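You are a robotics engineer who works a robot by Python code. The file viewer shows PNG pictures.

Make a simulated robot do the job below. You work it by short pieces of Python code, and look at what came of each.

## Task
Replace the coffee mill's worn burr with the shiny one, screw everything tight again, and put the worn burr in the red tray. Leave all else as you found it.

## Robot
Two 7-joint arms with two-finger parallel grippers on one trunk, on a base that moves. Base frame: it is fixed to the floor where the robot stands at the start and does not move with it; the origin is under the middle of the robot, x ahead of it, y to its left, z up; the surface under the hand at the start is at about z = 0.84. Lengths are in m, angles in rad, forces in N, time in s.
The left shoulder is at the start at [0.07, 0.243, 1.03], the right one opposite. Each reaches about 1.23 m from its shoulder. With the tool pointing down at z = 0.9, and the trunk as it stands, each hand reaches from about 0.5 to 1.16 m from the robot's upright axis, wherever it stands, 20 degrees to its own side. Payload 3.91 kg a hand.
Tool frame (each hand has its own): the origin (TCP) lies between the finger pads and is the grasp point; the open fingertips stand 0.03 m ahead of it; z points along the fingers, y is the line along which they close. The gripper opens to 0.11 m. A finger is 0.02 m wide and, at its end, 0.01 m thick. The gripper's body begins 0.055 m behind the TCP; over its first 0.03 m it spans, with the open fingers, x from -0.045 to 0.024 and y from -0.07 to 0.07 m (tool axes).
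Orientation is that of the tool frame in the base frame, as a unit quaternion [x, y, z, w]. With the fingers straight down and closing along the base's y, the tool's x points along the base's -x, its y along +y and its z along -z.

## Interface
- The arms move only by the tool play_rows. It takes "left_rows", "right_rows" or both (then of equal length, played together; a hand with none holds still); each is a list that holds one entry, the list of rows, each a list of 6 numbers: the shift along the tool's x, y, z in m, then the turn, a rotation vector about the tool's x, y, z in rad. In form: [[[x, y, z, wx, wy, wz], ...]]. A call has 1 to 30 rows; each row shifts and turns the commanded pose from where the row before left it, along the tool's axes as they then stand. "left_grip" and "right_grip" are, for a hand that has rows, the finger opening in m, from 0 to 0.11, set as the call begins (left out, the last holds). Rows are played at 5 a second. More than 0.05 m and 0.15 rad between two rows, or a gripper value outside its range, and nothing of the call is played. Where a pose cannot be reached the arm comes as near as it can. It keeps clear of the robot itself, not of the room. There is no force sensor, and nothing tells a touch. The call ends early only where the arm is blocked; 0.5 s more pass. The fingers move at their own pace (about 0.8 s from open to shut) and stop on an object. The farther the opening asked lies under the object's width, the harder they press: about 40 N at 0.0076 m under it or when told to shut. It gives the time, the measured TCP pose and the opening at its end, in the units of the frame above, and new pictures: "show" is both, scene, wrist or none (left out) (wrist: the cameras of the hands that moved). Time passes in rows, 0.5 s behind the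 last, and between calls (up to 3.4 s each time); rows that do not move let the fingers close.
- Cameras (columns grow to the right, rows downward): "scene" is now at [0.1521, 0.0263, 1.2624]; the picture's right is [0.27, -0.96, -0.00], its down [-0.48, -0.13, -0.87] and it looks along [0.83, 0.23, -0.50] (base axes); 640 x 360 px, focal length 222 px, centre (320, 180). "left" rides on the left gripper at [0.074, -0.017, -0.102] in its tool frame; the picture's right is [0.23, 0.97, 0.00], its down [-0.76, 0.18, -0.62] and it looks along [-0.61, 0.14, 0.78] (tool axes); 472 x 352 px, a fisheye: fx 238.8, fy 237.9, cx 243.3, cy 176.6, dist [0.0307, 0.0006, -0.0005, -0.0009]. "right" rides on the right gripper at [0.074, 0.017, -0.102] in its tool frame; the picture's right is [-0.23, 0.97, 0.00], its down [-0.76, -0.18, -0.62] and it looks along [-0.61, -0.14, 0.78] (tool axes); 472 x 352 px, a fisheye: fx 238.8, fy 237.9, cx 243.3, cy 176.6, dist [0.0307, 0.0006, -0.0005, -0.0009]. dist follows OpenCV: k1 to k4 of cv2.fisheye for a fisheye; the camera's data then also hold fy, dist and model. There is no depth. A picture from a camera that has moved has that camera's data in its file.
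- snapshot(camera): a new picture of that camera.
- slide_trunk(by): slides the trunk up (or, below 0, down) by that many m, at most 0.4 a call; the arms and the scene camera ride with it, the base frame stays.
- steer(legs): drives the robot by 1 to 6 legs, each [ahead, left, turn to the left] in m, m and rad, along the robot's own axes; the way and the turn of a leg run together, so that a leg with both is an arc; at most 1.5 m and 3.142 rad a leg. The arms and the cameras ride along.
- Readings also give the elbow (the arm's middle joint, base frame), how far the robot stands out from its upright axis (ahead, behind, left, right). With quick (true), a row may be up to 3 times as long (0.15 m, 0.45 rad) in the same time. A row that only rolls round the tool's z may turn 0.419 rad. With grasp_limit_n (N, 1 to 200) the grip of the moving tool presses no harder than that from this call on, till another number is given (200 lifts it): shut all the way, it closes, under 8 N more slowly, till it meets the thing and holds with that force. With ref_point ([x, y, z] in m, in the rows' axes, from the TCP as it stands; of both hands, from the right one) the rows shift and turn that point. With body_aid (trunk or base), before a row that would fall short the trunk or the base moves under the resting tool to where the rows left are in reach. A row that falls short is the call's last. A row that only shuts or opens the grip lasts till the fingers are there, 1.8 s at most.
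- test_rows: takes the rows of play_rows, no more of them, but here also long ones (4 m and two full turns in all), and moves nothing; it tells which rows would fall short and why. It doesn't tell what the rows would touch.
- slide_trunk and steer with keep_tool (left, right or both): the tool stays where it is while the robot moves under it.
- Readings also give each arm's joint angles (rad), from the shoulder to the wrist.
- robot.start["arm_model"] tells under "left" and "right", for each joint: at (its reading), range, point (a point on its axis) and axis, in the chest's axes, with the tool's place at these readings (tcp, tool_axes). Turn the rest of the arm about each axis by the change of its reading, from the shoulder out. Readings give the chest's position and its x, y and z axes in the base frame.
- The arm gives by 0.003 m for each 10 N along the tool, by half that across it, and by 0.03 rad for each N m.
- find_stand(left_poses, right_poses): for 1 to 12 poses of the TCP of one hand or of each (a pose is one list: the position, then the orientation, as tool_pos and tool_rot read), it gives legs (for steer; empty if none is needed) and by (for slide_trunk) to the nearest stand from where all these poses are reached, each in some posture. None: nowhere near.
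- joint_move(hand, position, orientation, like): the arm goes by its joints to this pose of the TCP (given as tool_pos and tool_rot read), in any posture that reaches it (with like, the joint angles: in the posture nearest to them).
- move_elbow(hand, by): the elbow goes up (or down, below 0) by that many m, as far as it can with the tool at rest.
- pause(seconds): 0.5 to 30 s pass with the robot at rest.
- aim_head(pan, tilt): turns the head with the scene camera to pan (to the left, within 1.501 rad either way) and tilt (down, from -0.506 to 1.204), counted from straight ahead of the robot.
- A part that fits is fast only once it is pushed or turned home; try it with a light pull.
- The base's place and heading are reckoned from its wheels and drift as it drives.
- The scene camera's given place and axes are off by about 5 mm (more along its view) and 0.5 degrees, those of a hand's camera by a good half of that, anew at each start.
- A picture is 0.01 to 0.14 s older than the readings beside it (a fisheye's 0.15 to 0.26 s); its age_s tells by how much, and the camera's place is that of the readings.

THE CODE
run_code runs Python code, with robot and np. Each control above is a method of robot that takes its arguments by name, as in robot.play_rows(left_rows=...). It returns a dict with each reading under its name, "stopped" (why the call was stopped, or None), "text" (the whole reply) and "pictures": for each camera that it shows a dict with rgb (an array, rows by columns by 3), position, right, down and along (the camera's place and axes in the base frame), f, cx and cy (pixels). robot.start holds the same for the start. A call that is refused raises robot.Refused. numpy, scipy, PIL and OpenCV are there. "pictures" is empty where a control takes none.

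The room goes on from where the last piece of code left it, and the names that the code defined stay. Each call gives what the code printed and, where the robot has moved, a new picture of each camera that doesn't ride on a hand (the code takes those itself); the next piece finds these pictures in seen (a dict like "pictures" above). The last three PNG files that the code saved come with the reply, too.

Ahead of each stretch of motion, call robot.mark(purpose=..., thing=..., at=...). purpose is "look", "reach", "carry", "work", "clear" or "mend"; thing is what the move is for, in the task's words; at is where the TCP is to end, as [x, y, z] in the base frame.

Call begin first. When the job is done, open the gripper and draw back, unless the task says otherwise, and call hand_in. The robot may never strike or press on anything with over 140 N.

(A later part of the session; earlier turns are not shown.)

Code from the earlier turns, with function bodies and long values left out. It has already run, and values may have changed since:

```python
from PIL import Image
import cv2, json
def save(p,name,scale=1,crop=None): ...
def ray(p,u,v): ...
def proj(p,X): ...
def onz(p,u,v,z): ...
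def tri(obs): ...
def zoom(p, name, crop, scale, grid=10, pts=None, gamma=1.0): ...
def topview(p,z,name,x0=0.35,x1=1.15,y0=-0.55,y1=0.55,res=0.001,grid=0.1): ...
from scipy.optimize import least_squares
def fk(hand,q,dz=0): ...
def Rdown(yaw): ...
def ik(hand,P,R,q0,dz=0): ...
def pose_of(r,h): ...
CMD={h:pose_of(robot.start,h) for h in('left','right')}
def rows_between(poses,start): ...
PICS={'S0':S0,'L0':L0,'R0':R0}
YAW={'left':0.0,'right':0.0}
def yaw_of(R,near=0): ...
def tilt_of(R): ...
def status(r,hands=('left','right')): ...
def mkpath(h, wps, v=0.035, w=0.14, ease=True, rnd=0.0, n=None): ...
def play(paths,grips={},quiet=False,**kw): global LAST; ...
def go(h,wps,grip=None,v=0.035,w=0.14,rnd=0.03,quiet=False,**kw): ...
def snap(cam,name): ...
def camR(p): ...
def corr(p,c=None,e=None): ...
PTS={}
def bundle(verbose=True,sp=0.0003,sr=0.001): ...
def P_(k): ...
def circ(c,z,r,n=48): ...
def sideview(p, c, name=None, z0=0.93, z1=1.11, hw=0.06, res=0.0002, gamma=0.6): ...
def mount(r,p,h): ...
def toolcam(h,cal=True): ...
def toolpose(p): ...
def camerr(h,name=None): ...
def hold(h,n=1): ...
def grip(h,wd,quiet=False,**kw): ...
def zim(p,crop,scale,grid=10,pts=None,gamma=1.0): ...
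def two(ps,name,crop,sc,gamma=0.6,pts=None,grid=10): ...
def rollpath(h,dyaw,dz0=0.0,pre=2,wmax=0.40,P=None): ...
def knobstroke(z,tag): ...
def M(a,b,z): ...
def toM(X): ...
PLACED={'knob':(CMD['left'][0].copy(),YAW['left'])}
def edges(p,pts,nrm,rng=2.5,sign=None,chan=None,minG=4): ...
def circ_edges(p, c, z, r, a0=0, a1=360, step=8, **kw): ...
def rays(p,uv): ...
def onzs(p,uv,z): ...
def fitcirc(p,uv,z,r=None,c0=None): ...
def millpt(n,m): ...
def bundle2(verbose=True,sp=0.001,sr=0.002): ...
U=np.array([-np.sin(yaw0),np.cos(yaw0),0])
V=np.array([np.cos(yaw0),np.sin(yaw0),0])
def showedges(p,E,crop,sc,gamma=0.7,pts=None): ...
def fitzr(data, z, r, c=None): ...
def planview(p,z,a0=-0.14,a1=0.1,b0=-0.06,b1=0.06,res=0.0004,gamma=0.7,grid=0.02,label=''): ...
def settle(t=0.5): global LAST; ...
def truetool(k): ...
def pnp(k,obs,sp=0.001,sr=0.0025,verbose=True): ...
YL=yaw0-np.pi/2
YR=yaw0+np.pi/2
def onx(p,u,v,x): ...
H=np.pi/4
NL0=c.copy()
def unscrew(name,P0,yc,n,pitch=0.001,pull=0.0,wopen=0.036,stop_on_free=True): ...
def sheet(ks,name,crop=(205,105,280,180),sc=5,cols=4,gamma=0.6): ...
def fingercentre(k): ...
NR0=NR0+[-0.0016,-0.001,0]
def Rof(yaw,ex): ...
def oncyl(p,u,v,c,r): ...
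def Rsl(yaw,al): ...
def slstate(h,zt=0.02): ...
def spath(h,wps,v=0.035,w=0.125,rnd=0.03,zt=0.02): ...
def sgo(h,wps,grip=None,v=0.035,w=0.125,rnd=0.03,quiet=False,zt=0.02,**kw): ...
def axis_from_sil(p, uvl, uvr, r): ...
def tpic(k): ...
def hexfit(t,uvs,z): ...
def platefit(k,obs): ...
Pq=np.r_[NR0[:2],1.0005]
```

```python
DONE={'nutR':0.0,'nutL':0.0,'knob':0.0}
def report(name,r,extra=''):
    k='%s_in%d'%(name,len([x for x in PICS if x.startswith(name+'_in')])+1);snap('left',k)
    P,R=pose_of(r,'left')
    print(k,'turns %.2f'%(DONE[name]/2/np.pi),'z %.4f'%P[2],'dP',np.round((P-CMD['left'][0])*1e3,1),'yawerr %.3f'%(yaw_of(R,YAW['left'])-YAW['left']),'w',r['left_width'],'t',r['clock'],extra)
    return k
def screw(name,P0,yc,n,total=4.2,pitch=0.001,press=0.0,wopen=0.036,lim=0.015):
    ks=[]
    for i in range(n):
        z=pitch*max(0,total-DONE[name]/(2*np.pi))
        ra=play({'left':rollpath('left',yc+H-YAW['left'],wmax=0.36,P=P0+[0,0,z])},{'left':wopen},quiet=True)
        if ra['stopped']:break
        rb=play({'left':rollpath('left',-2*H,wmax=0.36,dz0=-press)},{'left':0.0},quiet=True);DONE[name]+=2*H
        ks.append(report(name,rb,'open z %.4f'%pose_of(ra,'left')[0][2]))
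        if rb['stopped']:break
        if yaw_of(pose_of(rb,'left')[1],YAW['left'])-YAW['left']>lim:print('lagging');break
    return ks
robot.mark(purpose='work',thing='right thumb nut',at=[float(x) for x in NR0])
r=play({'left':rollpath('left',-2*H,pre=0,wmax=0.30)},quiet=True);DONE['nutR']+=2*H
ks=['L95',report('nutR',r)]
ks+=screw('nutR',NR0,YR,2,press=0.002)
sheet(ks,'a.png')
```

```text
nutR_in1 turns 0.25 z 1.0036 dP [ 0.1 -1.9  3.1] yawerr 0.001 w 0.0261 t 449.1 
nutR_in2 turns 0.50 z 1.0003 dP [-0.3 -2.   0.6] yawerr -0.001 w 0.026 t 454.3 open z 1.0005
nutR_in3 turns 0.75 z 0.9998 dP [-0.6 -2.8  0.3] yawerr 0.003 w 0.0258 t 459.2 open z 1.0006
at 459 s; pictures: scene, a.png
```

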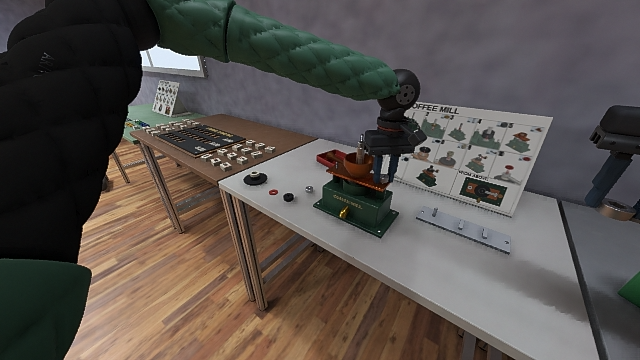

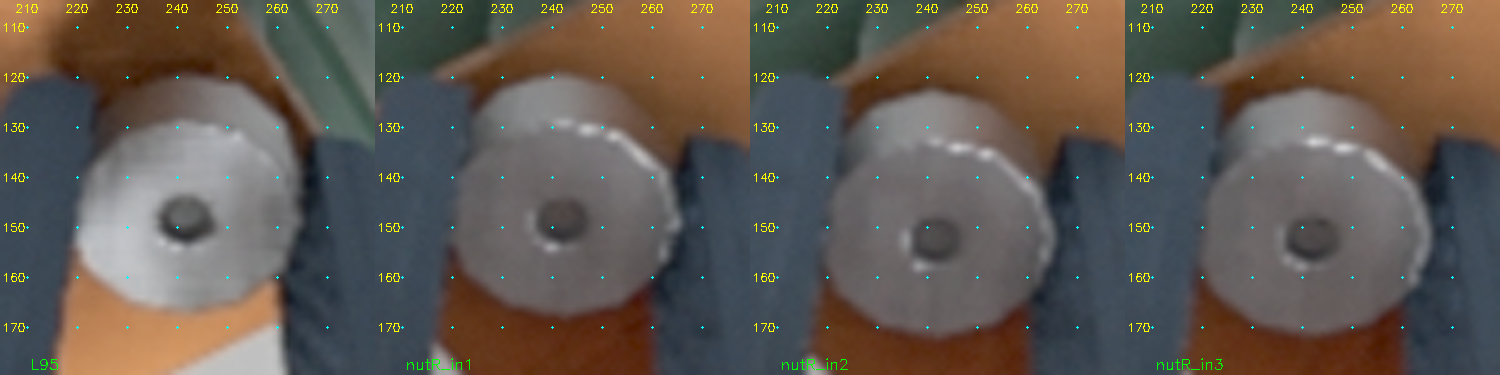

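```python
ks+=screw('nutR',NR0+[0,0,0.0005],YR,5,press=0.0015)
sheet(ks[1:],'a.png',crop=(222,130,262,170),sc=10)
```

```text
nutR_in4 turns 1.00 z 1.0000 dP [-0.7 -2.2 -0.2] yawerr 0.001 w 0.026 t 464.5 open z 1.0018
nutR_in5 turns 1.25 z 1.0002 dP [ 0.2 -2.1  0.2] yawerr -0.001 w 0.0262 t 469.8 open z 0.9997
nutR_in6 turns 1.50 z 1.0001 dP [ 0.1 -3.   0.3] yawerr 0.001 w 0.0262 t 474.8 open z 0.9983
nutR_in7 turns 1.75 z 0.9988 dP [-0.8 -2.1 -0.7] yawerr -0.003 w 0.026 t 480.0 open z 0.9988
nutR_in8 turns 2.00 z 0.9992 dP [-1.  -2.2 -0.1] yawerr -0.003 w 0.026 t 485.2 open z 0.9998
at 485 s; pictures: scene, a.png
```

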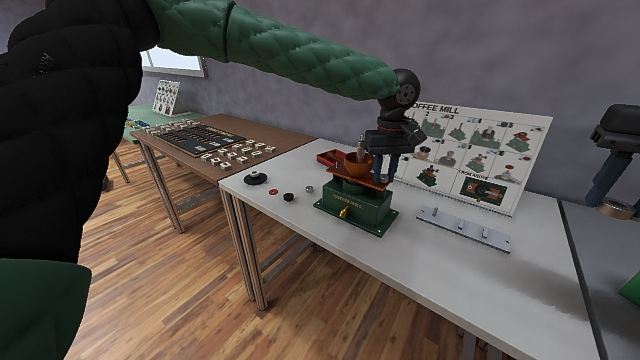

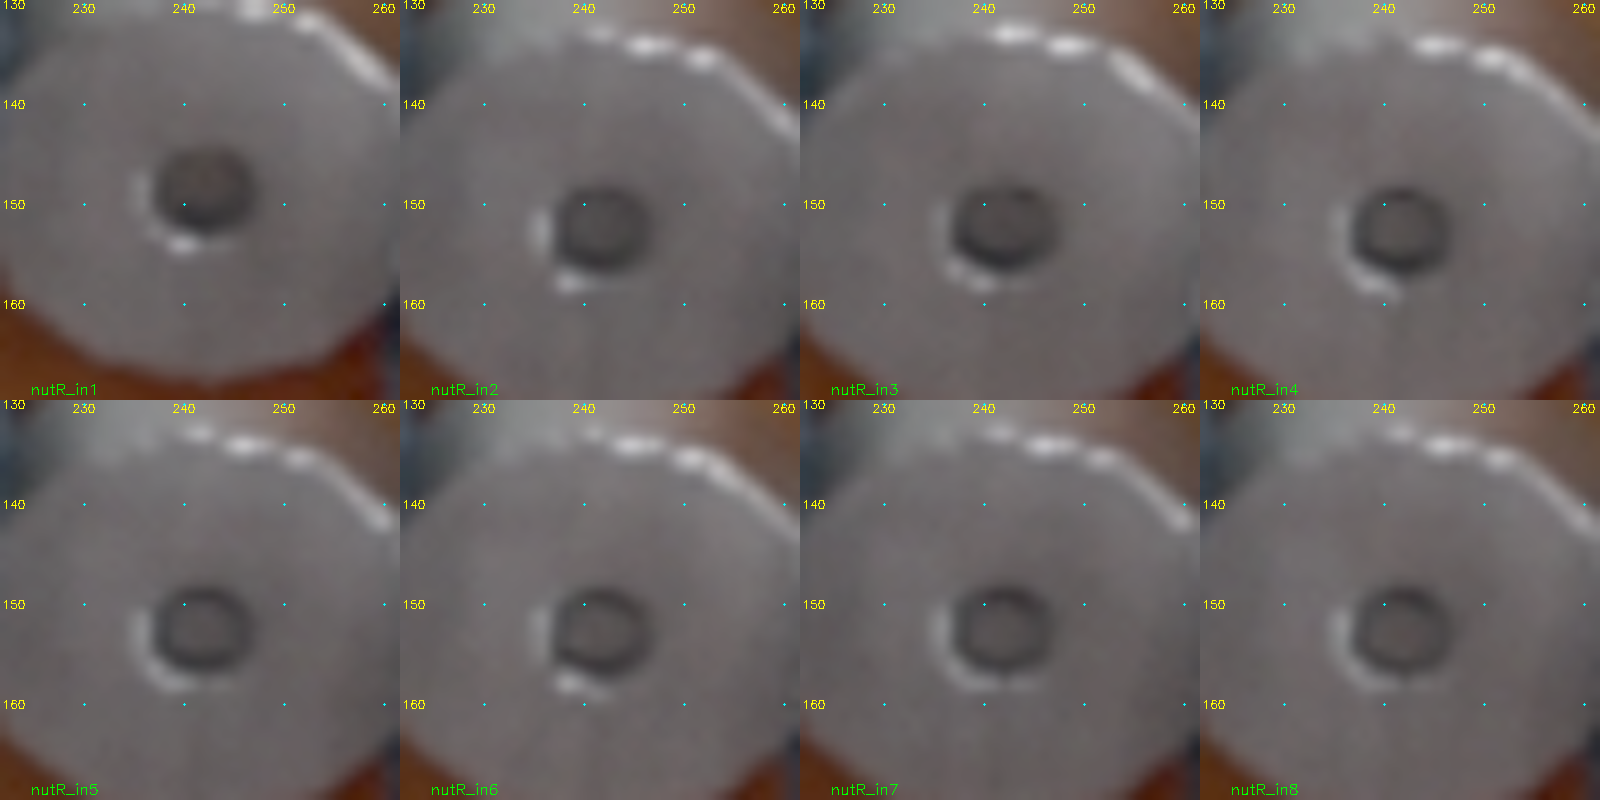

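```python
ks+=screw('nutR',NR0,YR,7,press=0.0)
sheet(ks[-7:]+['L43'],'a.png',crop=(215,120,270,175),sc=7)
```

```text
nutR_in9 turns 2.25 z 0.9986 dP [-1.4 -2.9 -1.4] yawerr -0.001 w 0.0262 t 489.9 open z 0.9993
nutR_in10 turns 2.50 z 0.9980 dP [-1.3 -3.2 -1.8] yawerr -0.001 w 0.0261 t 495.0 open z 0.9987
nutR_in11 turns 2.75 z 0.9990 dP [-0.4 -1.7 -0.5] yawerr -0.001 w 0.0259 t 499.9 open z 0.9971
nutR_in12 turns 3.00 z 0.9983 dP [-0.8 -1.4 -1. ] yawerr -0.001 w 0.0261 t 504.6 open z 0.9983
nutR_in13 turns 3.25 z 0.9971 dP [ 0.3 -1.9 -1.9] yawerr 0.003 w 0.0262 t 509.4 open z 0.9979
nutR_in14 turns 3.50 z 0.9959 dP [-1.  -2.7 -2.9] yawerr -0.005 w 0.026 t 514.3 open z 0.9973
nutR_in15 turns 3.75 z 0.9982 dP [-1.5 -2.6 -0.3] yawerr -0.003 w 0.026 t 519.1 open z 0.9974
at 519 s; pictures: scene, a.png
```

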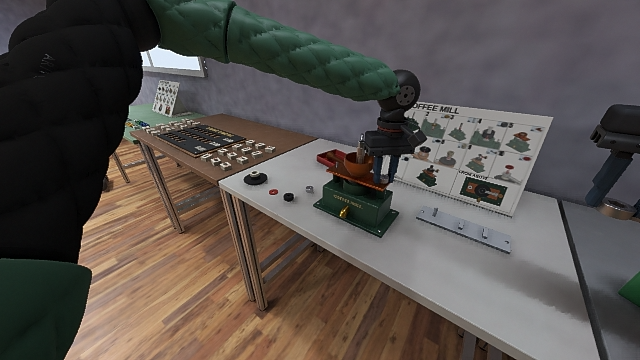

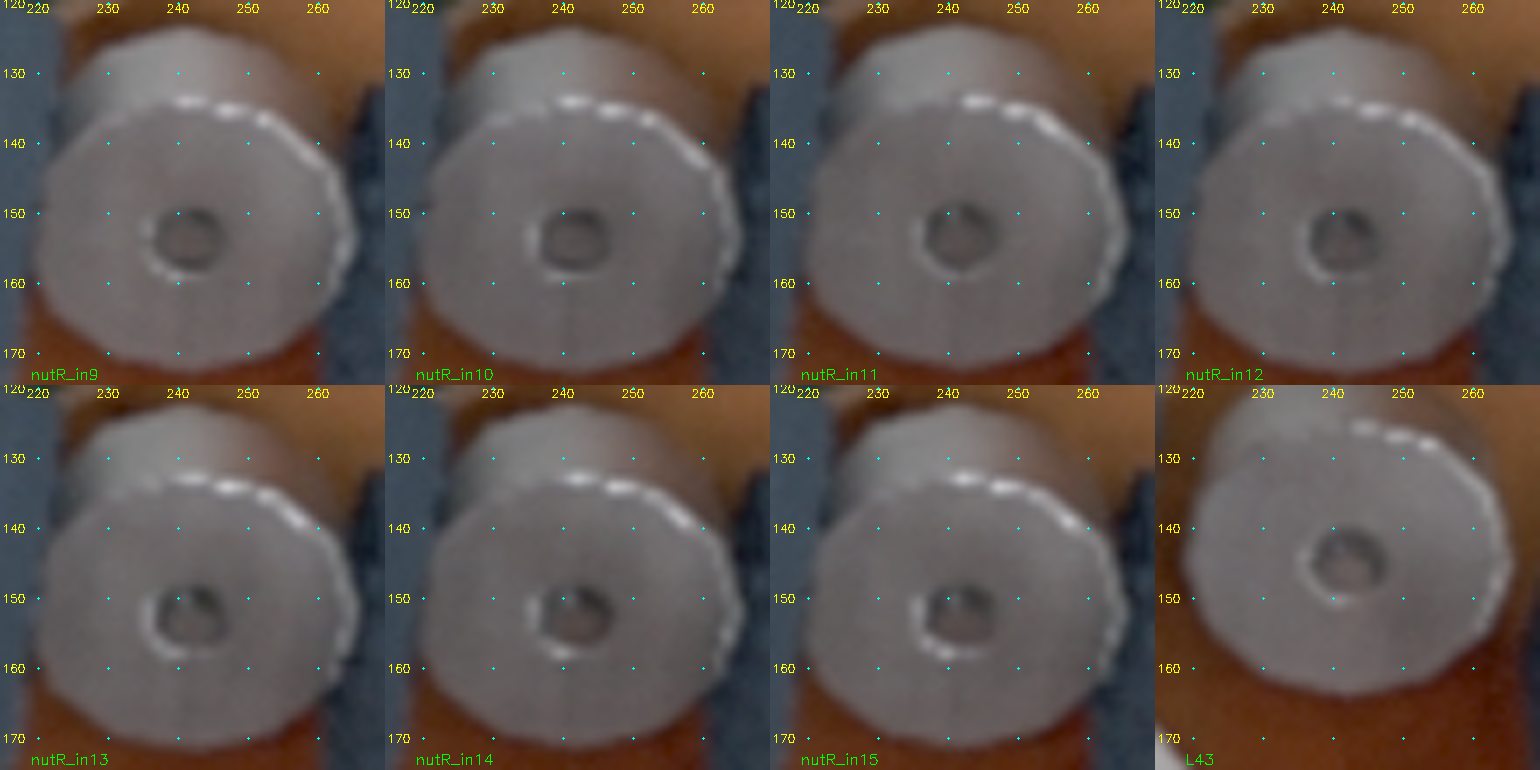

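```python
def slowstroke(name,P0,yc,ang=2*H,wopen=0.036,wmax=0.2):
    ra=play({'left':rollpath('left',yc+H-YAW['left'],wmax=0.36,P=P0)},{'left':wopen},quiet=True)
    if ra['stopped']:return
    snap('left',name+'_open')
    rb=play({'left':rollpath('left',-ang,wmax=wmax)},{'left':0.0},quiet=True);DONE[name]+=ang
    k=report(name,rb);status(rb,['left']);return k
ks.append(slowstroke('nutR',NR0,YR))
sheet([ks[-2],'nutR_open',ks[-1],'L43'],'a.png',crop=(215,120,270,175),sc=7)
```

```text
nutR_in16 turns 4.00 z 0.9971 dP [ 0.2 -1.7 -0.7] yawerr 0.003 w 0.0261 t 524.8 
t=524.8 left P=[0.6865 0.0023 0.9971] dP(mm)=[ 0.2 -1.7 -0.7] yaw=0.405 dR(mrad)=[ 2. -2.  3.] w=0.0261 j=[ 2.22  0.44 -2.05  1.89  2.09 -1.27  1.62]
at 525 s; pictures: scene, a.png
```

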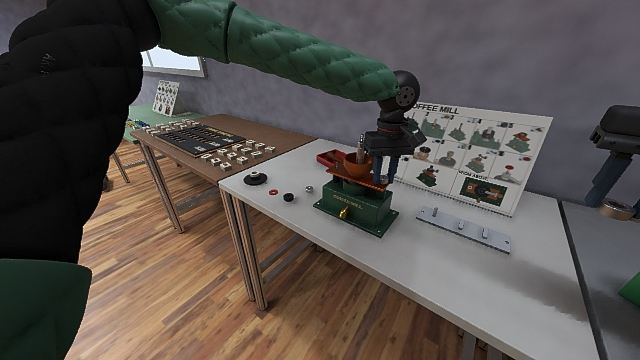

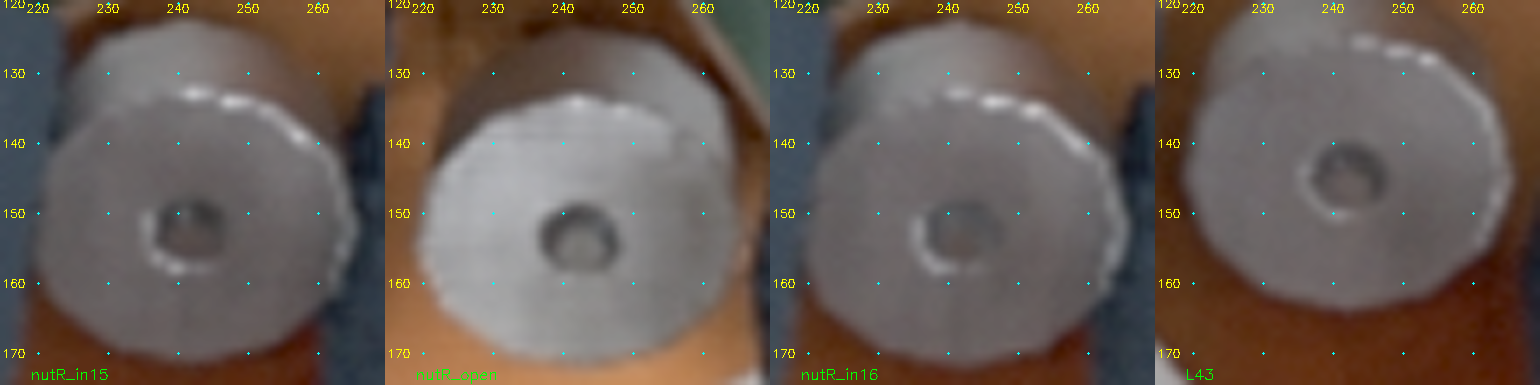

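```python
ks.append(slowstroke('nutR',NR0,YR,ang=H,wmax=0.14))
sheet([ks[-2],'nutR_open',ks[-1],'L44'],'a.png',crop=(215,120,270,175),sc=7)
```

```text
nutR_in17 turns 4.13 z 0.9975 dP [-0.4 -2.7 -0.3] yawerr 0.019 w 0.0264 t 529.9 
t=529.9 left P=[0.6859 0.0013 0.9975] dP(mm)=[-0.4 -2.7 -0.3] yaw=1.205 dR(mrad)=[ 3. -1. 19.] w=0.0264 j=[ 2.33  0.38 -2.18  1.88  2.2  -1.16  2.35]
at 530 s; pictures: scene, a.png
```

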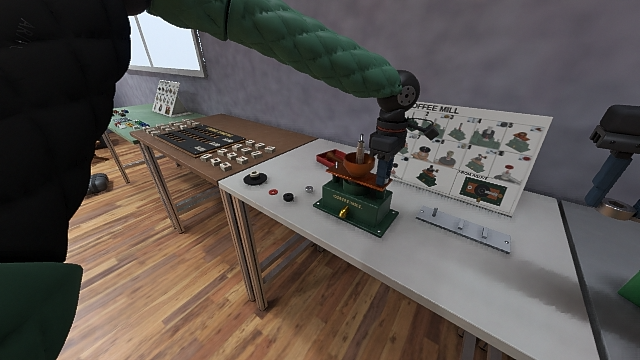

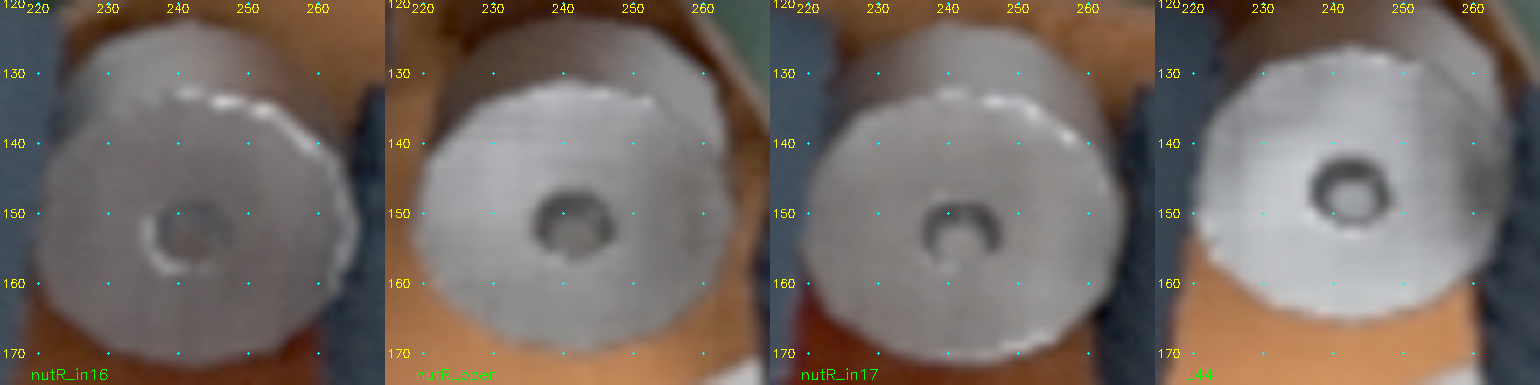

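```python
def topplan(k,z,c,half=0.017,n=340):
    t=tpic(k);g=np.linspace(-half,half,n)
    Y,X=np.meshgrid(g,-g)
    pts=np.stack([c[0]+X,c[1]+Y,np.full_like(X,z)],-1).reshape(-1,3)
    uv=proj(t,pts).reshape(n,n,2).astype(np.float32)
    im=cv2.remap(np.array(t['rgb']),uv[...,0],uv[...,1],cv2.INTER_CUBIC)
    return (255*(im/255.)**0.6).astype(np.uint8)
ims=[]
for k,uv in (('nutR_in15',(241.8,152.7)),('nutR_in16',(241.8,152.7)),('nutR_open',(241.5,151.5)),('nutR_in17',(241.8,152.9))):
    c=onz(tpic(k),*uv,0.017);im=np.ascontiguousarray(topplan(k,0.017,c,n=400))
    for a in np.radians(np.arange(15,360,30)):
        cv2.line(im,(int(200+165*np.cos(a)),int(200+165*np.sin(a))),(int(200+195*np.cos(a)),int(200+195*np.sin(a))),(0,255,0),1)
    ims.append(im)
Image.fromarray(np.hstack(ims)).save('a.png')
```

```text
at 530 s; pictures: a.png
```

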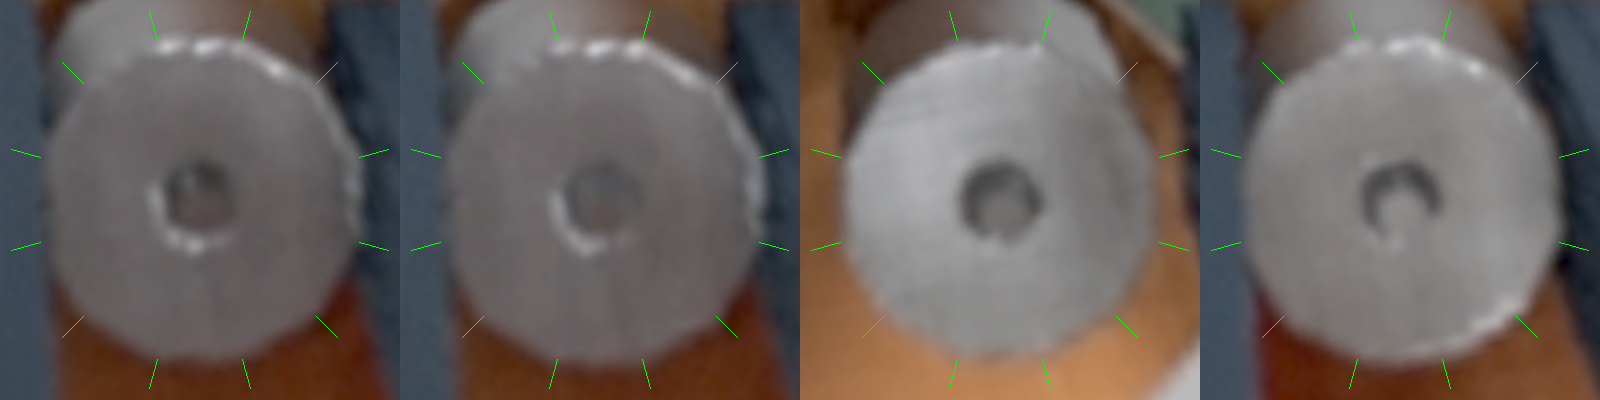

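```python
def phase12(k,uv,z,r=0.0134,N=12,amin=-180,amax=180,rng=2.2,show=False):
    t=tpic(k);c=onz(t,*uv,z)
    a=np.radians(np.arange(amin,amax,2.0))
    f=lambda rr:proj(t,np.stack([c[0]+rr*np.cos(a),c[1]+rr*np.sin(a),np.full(len(a),z)],1))
    u0=f(r);n=f(r*1.05)-u0;n/=np.linalg.norm(n,axis=1)[:,None]
    E=edges(t,u0,n,rng=rng);X=onzs(t,E,z)[:,:2]
    best=None
    def res(x):
        d=X-x[:2];th=np.arctan2(d[:,1],d[:,0])-x[3];w=2*np.pi/N
        return (np.linalg.norm(d,axis=1)*np.cos((th+w/2)%w-w/2)-x[2])*1e3
    for ph in np.linspace(0,2*np.pi/N,8,endpoint=False):
        s=least_squares(res,np.r_[c[:2],r*0.98,ph],loss='soft_l1',f_scale=0.1,x_scale=[1e-3,1e-3,1e-3,0.1])
        if best is None or s.cost<best.cost:best=s
    x=best.x;w=360/N;ph=(np.degrees(x[3])+w/2)%w-w/2
    return round(ph,1),np.round(x[:3]*1e3,2),round(float(np.median(np.abs(best.fun))),3),len(X)
def ph(k,uv,z=0.017,**kw):
    print(k,phase12(k,uv,z,amin=110,amax=250,**kw),phase12(k,uv,z,**kw))
for k,uv in (('nutR_in14',(241.8,152.7)),('nutR_in15',(241.8,152.7)),('nutR_in16',(241.8,152.7)),('nutR_open',(241.5,151.5)),('nutR_in17',(241.8,152.9))):ph(k,uv)
r=play({'left':rollpath('left',-0.17,pre=0,wmax=0.07)});DONE['nutR']+=0.17
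k=report('nutR',r);ph(k,(241.8,152.9))
sheet(['nutR_in17',k],'a.png',crop=(215,120,270,175),sc=10,cols=2)
```

```text
nutR_in14 (np.float64(0.7), array([-2.05, -0.6 , 13.5 ]), 0.064, 70) (np.float64(0.3), array([-1.87, -0.33, 13.62]), 0.185, 180)
nutR_in15 (np.float64(0.2), array([-2.03, -0.6 , 13.51]), 0.082, 70) (np.float64(0.3), array([-1.86, -0.33, 13.6 ]), 0.208, 180)
nutR_in16 (np.float64(0.2), array([-2.37, -0.5 , 13.57]), 0.083, 70) (np.float64(0.8), array([-2.1 , -0.26, 13.72]), 0.166, 180)
nutR_open (np.float64(-1.1), array([-1.19, -1.28, 13.39]), 0.088, 70) (np.float64(-0.0), array([-1.22, -1.02, 13.31]), 0.17, 176)
nutR_in17 (np.float64(-3.7), array([-2.38, -0.5 , 13.53]), 0.102, 70) (np.float64(-4.1), array([-2.12, -0.46, 13.67]), 0.13, 180)
t=531.0 left P=[0.6858 0.0016 0.9975] dP(mm)=[-0.5 -2.4 -0.3] yaw=1.027 dR(mrad)=[ 4. -3. 10.] w=0.0267 j=[ 2.31  0.4  -2.15  1.88  2.17 -1.19  2.2 ]
nutR_in18 turns 4.15 z 0.9975 dP [-0.5 -2.4 -0.3] yawerr 0.010 w 0.0267 t 531.0 
nutR_in18 (np.float64(-12.2), array([-2.28, -0.38, 13.55]), 0.068, 70) (np.float64(-12.5), array([-1.98, -0.47, 13.77]), 0.117, 180)
at 531 s; pictures: scene, a.png
```

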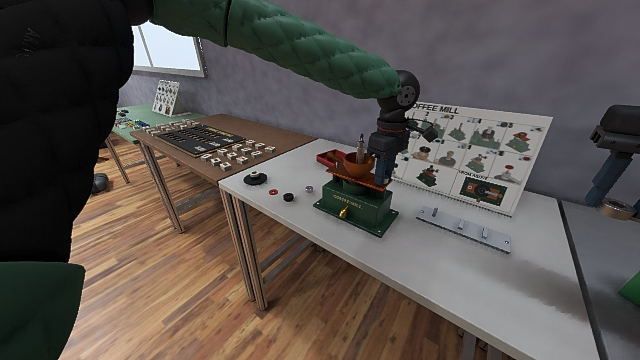

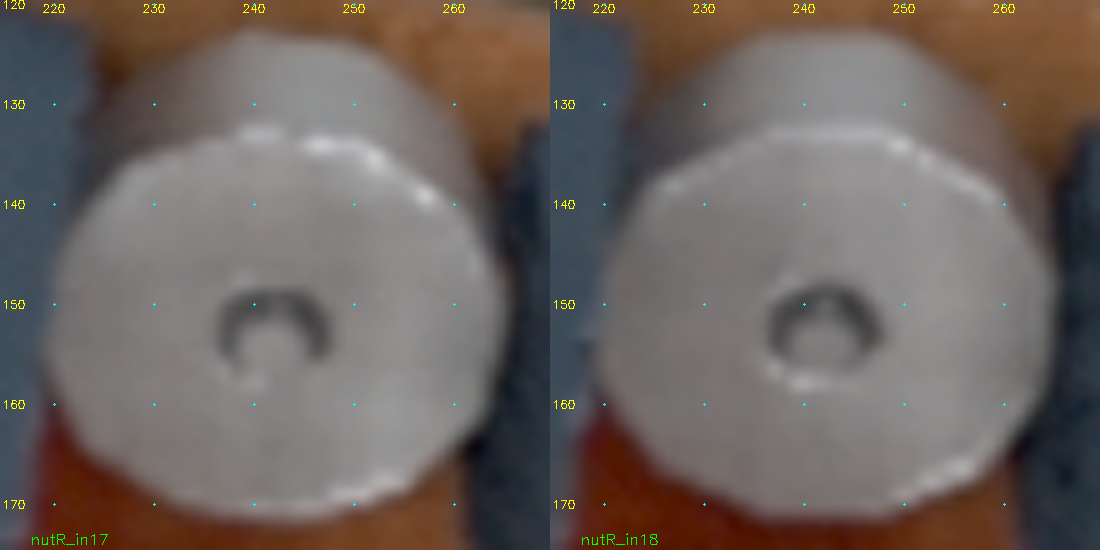

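```python
def wph(k,uv,z=0.017,**kw):
    P,R=truetool(k);y=np.degrees(yaw_of(R,0.5));a=phase12(k,uv,z,**kw)
    print(k,'yaw %.1f'%y,'phase',a,'world %.1f'%((y-a[0])%30))
r=play({'left':rollpath('left',YR-H-YAW['left'],pre=0,wmax=0.14)})
k=report('nutR',r)
for kk,uv,z in (('L42',(242,128),0.041),('L43',(241.7,144.8),0.021),('nutR_in16',(241.8,152.7),0.017),('nutR_in17',(241.8,152.9),0.017),('nutR_in18',(242,152.7),0.017),(k,(242,152.7),0.017)):wph(kk,uv,z)
sheet(['L43',k],'a.png',crop=(215,115,270,175),sc=10,cols=2)
```

```text
t=532.6 left P=[0.6866 0.002  0.9968] dP(mm)=[ 0.3 -2.  -1. ] yaw=0.405 dR(mrad)=[0. 0. 3.] w=0.0265 j=[ 2.22  0.44 -2.05  1.88  2.09 -1.27  1.62]
nutR_in19 turns 4.15 z 0.9968 dP [ 0.3 -2.  -1. ] yawerr 0.003 w 0.0265 t 532.6 
L42 yaw 31.5 phase (np.float64(9.1), array([ 2.24, -1.3 , 12.99]), 0.09, 176) world 22.4
L43 yaw 24.6 phase (np.float64(2.6), array([ 1.04, -1.  , 13.71]), 0.072, 172) world 22.0
nutR_in16 yaw 23.2 phase (np.float64(0.8), array([-2.1 , -0.26, 13.72]), 0.166, 180) world 22.4
nutR_in17 yaw 69.2 phase (np.float64(-4.1), array([-2.12, -0.46, 13.67]), 0.13, 180) world 13.3
nutR_in18 yaw 58.9 phase (np.float64(-12.8), array([-1.98, -0.47, 13.77]), 0.123, 180) world 11.7
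nutR_in19 yaw 23.3 phase (np.float64(13.8), array([-0.97, -0.34, 13.58]), 0.14, 147) world 9.5
at 533 s; pictures: scene, a.png
```

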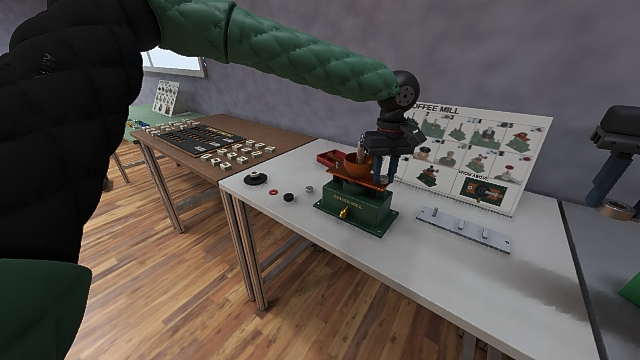

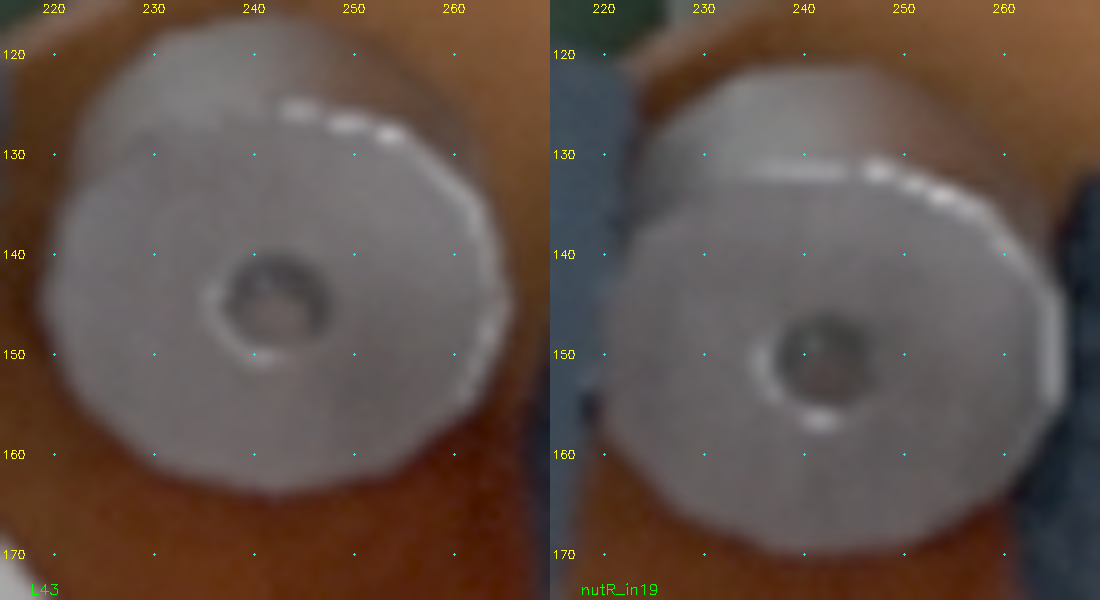

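```python
P0=CMD['left'][0].copy()
robot.mark(purpose='clear',thing='right thumb nut',at=[float(P0[0]),float(P0[1]),1.03])
r=play({'left':hold('left',1)+mkpath('left',[(P0+[0,0,0.03],YAW['left'])],v=0.015)},{'left':0.040})
Pn,yn=PLACED['nutL']
robot.mark(purpose='reach',thing='left thumb nut',at=[float(x) for x in Pn])
wps=[(np.r_[P0[:2],1.14],YAW['left']-0.15),(M(0.06,0,1.14),-0.5),(np.r_[Pn[:2],1.08],yn),(Pn+[0,0,0.025],yn)]
path=mkpath('left',wps,v=0.04,w=0.14,rnd=0.035)
for x in path:print(np.round(toM(x[0])*1e3),round(x[2],2))
print(robot.test_rows(left_rows=[rows_between([(x[0],x[1]) for x in path],CMD['left'])])['text'])
```

```text
t=534.2 left P=[0.6872 0.0024 1.0268] dP(mm)=[ 0.9 -1.6 -1. ] yaw=0.405 dR(mrad)=[2. 0. 3.] w=0.0407 j=[ 2.25  0.45 -2.03  1.86  2.13 -1.31  1.6 ]
[ -70.   -1. 1045.] 0.38
[ -70.   -1. 1077.] 0.34
[ -69.   -1. 1115.] 0.28
[ -52.   -1. 1137.] 0.15
[ -30.   -1. 1140.] 0.02
[  -7.   -0. 1140.] -0.11
[  16.   -0. 1140.] -0.25
[  39.   -0. 1139.] -0.38
[  62.   -1. 1135.] -0.51
[  86.   -1. 1127.] -0.64
[ 110.   -2. 1115.] -0.78
[ 134.   -4. 1103.] -0.91
[ 159.   -5. 1091.] -1.04
[ 179.   -6. 1063.] -1.15
[ 182.   -6. 1026.] -1.17
[182.  -6. 988.] -1.17
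[182.  -6. 950.] -1.17
[182.  -6. 918.] -1.17
[182.  -6. 901.] -1.17
every row is in reach
at 534 s; pictures: scene
```

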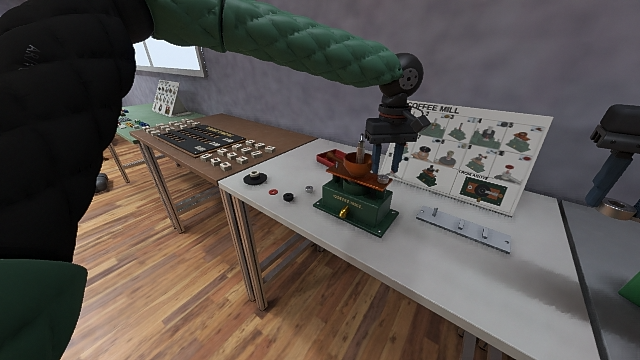

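```python
r=play({'left':path},{'left':0.046})
settle()
p=snap('left','L96')
two([PICS['L91'],PICS['L96']],'a.png',(180,80,310,200),6)
Image.fromarray(p['rgb']).resize((944,704)).save('b.png')
```

```text
t=538.5 left P=[0.7776 0.2374 0.8976] dP(mm)=[ 1.8 -1.7 -3.1] yaw=-1.174 dR(mrad)=[ 1.  2. -4.] w=0.0460 j=[ 1.93  0.82 -1.93  1.81  1.78 -1.42 -0.24]
at 539 s; pictures: scene, a.png, b.png
```

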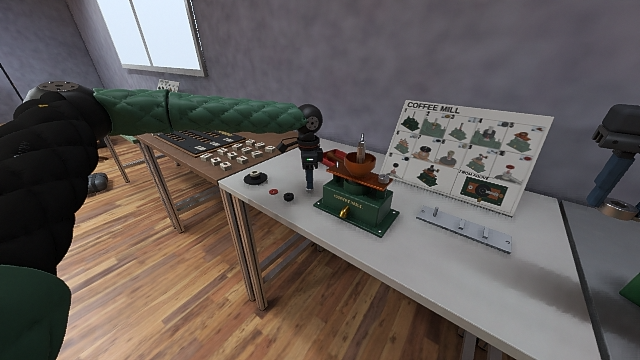

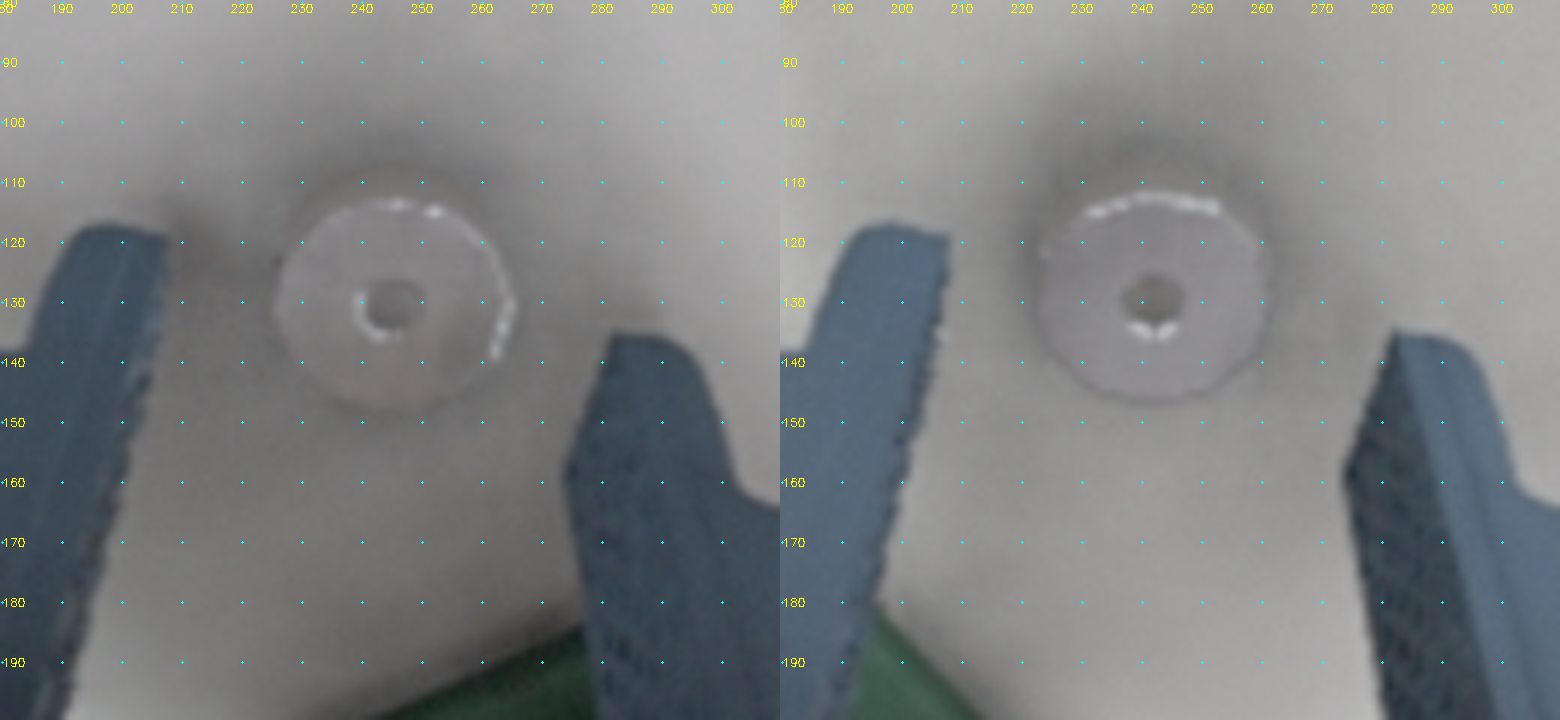

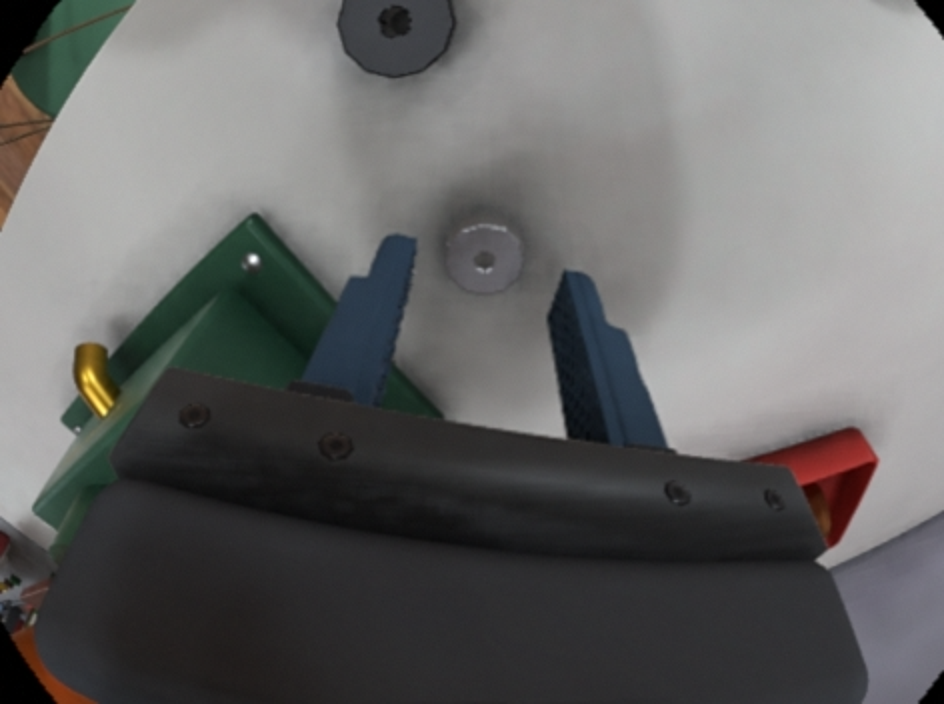

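```python
print(onz(tpic('L96'),242,129.5,0.041))
r=go('left',[(Pn,yn)],grip=0.040,v=0.012)
r=grip('left',0.0)
snap('left','L97')
assert 0.024<r['left_width']<0.028
Pa=np.r_[NL0[:2],1.0245]
robot.mark(purpose='carry',thing='left thumb nut',at=[float(NL0[0]),float(NL0[1]),1.003])
P0=CMD['left'][0].copy()
wps=[(P0+[0,0,0.03],yn),(np.r_[P0[:2]*0.85+NL0[:2]*0.15,1.045],yn),(np.r_[NL0[:2],1.045],YL+H),(Pa,YL+H)]
r=go('left',wps,v=0.03,w=0.14,rnd=0.03)
settle()
p=snap('left','L98');snap('scene','S98')
zoom(p,'a.png',(150,20,390,220),5,gamma=0.7,pts=[PTS[k] for k in ('pFL','pBL','sFL','sBL','sFR','pFR','studL')])
two([PICS['nutL_16'],PICS['L97'],PICS['L98']],'b.png',(195,60,305,180),5)
print({n:np.round(proj(P_('L98'),PTS[n]),1) for n in ('pFL','pBL','sFL','sBL','sFR','pFR','studL')})
```

```text
[ 0.0013 -0.0013  0.041 ]
t=540.1 left P=[0.7786 0.237  0.8751] dP(mm)=[ 2.8 -2.1 -0.6] yaw=-1.174 dR(mrad)=[ 1.  2. -4.] w=0.0396 j=[ 1.9   0.82 -1.93  1.81  1.76 -1.4  -0.24]
t=540.8 left P=[0.7789 0.237  0.8751] dP(mm)=[ 3.1 -2.1 -0.6] yaw=-1.174 dR(mrad)=[ 3. -2. -4.] w=0.0260 j=[ 1.9   0.82 -1.93  1.81  1.76 -1.4  -0.23]
t=543.4 left P=[0.7409 0.1348 1.0237] dP(mm)=[ 0.8 -1.7 -0.8] yaw=-1.174 dR(mrad)=[ 2. -4. -4.] w=0.0260 j=[ 2.06  0.69 -1.84  1.83  1.93 -1.52 -0.1 ]
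{'pFL': array([236.2,  70.9]), 'pBL': array([281., 141.]), 'sFL': array([242.2,  28.6]), 'sBL': array([285.6, 100. ]), 'sFR': array([116., 122.]), 'pFR': array([ 90. , 177.8]), 'studL': array([241.8, 129.3])}
at 544 s; pictures: scene, a.png, b.png
```

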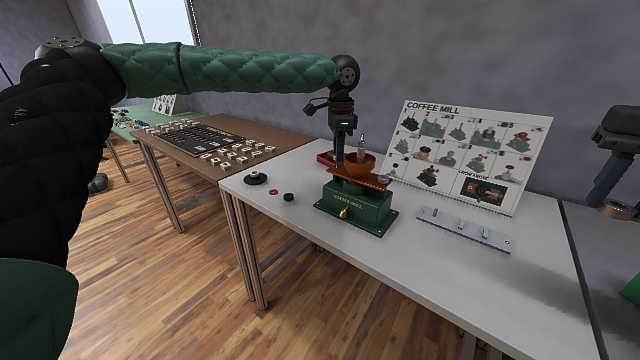

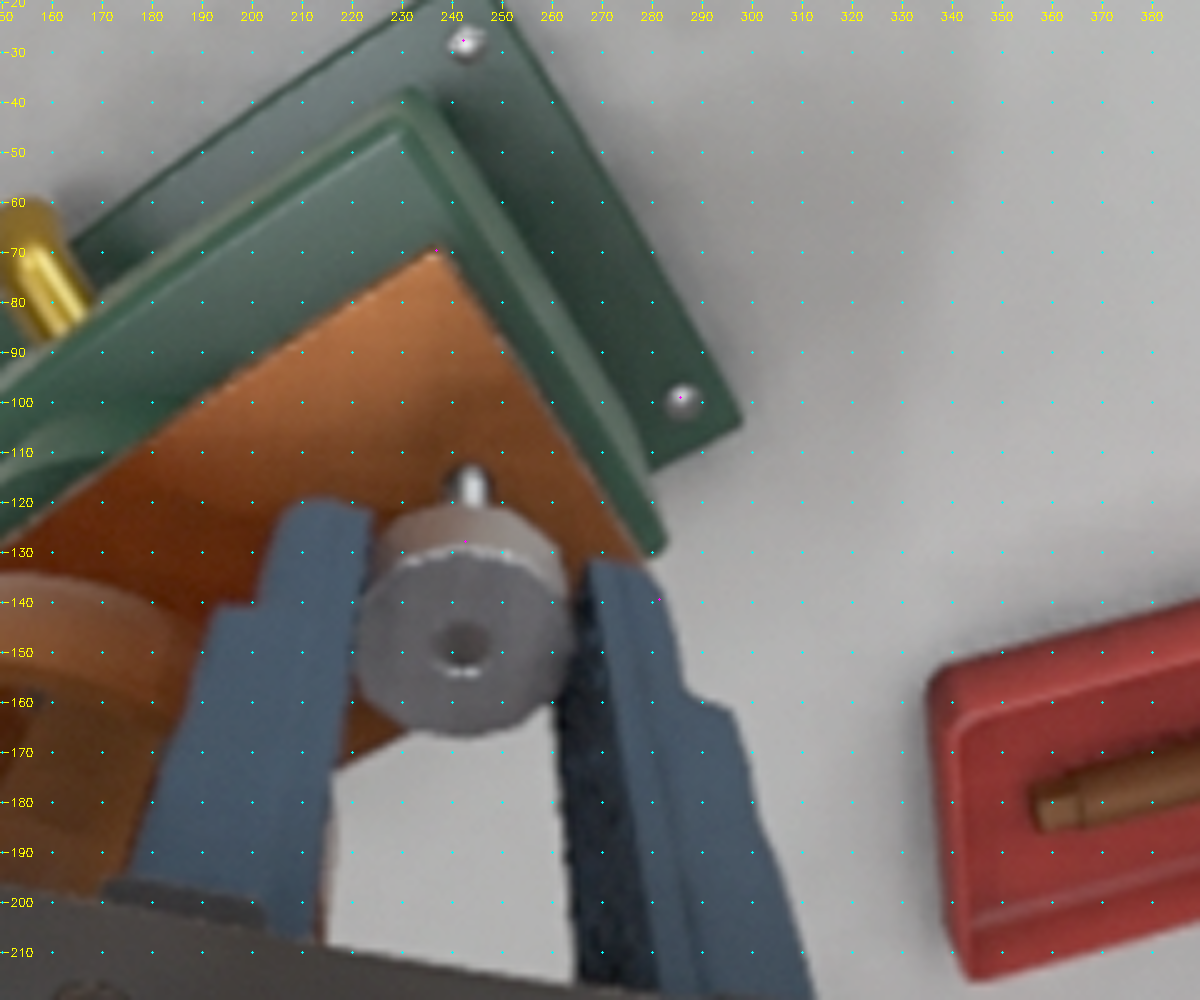

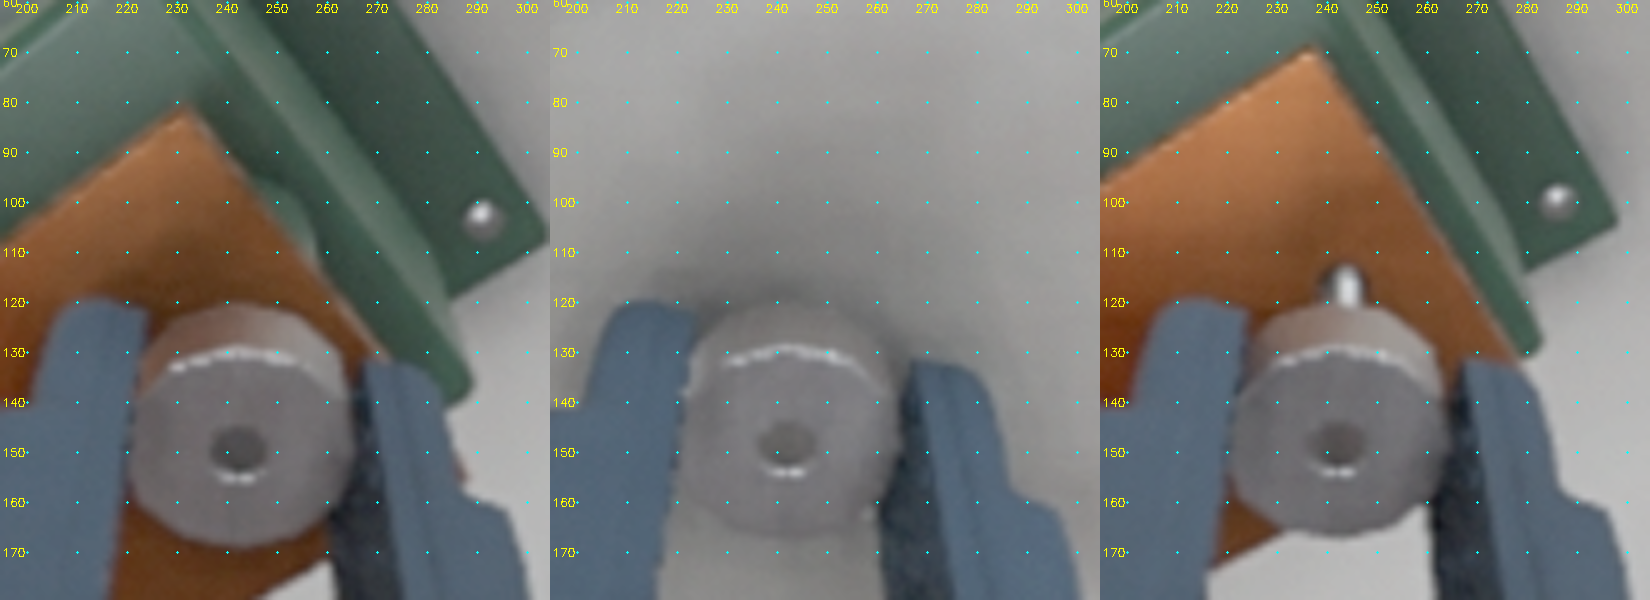

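```python
two([PICS['L98']],'a.png',(75,105,165,195),8,gamma=0.7)
pnp('L98',{'pFL':(237,68.7),'sBL':(286,99.7),'sFL':(242.9,28.1)})
P,R=truetool('L98');c=onz(tpic('L98'),242,148.2,0.0188);print(c,'top',np.round(toM(P+R@c)*1e3,1),'bottom',np.round(toM(P+R@(c+[0,0,0.0175]))*1e3,1))
print(np.round(toM(PTS['studL'])*1e3,1), proj(P_('L98'),np.r_[PTS['studL'][:2],0.9615]))
zoom(P_('L98'),'b.png',(225,100,265,140),20,gamma=0.7,pts=[np.r_[PTS['studL'][:2]+0.003*np.array([np.cos(a),np.sin(a)]),0.9615] for a in np.linspace(0,6.28,24)])
```

```text
L98 res [0.6 0.4 0.3] err [-0.4  1.2  0.4  0.9 -0.2 -1. ]
  tool [0.742  0.1339 1.0231] mill [  71.8    2.  1023.1] minus cmd [ 1.9 -2.6 -1.4] zaxis(a,b) [ 1.6 -3.3] yaw -1.1717
[ 0.0001 -0.0009  0.0188] top [  71.3    1.2 1004.3] bottom [ 71.3   1.2 986.8]
[ 72.3  -0.  980. ] [242.6419 116.7675]
at 544 s; pictures: a.png, b.png
```

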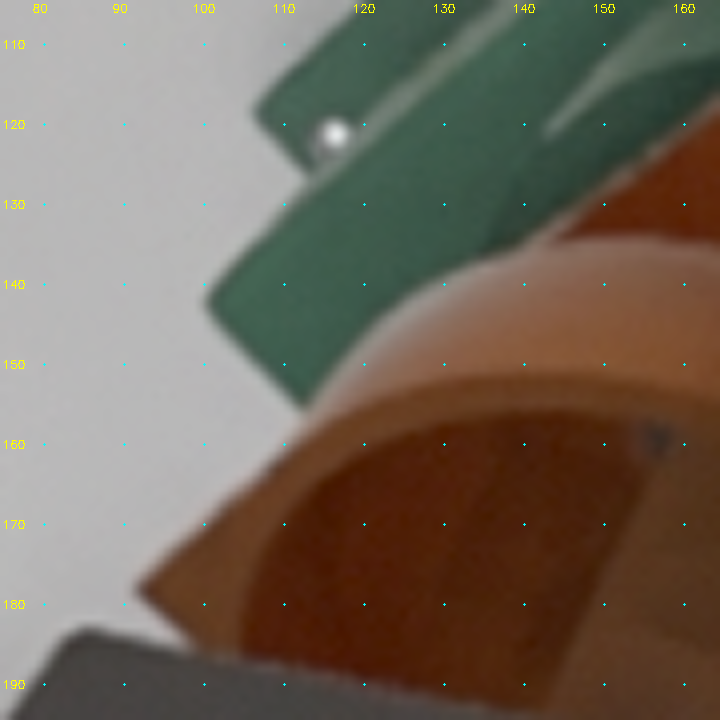

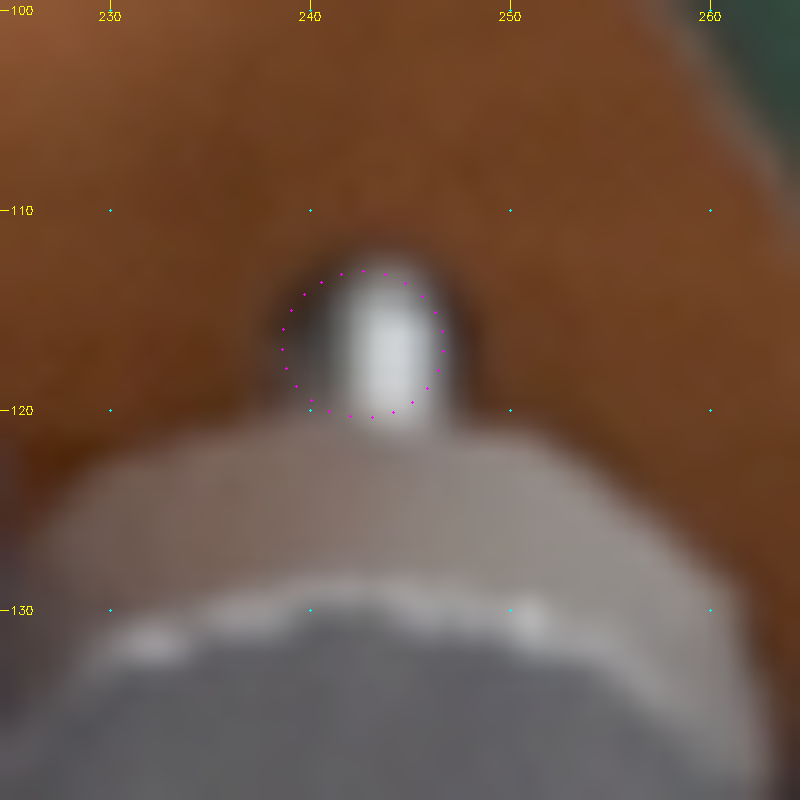

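```python
dL=0.0009*U-0.0011*V
r=go('left',[(np.r_[NL0[:2],1.021]+dL,YL+H),(np.r_[NL0[:2],1.013]+dL,YL+H)],v=0.004,rnd=0)
p=snap('left','L99')
two([PICS['L98'],PICS['L99']],'a.png',(190,60,310,180),6)
```

```text
t=545.2 left P=[0.7412 0.1352 1.0123] dP(mm)=[ 1.8 -2.5 -0.7] yaw=-1.174 dR(mrad)=[ 6. -2. -4.] w=0.0260 j=[ 2.05  0.69 -1.85  1.83  1.92 -1.51 -0.09]
at 545 s; pictures: scene, a.png
```

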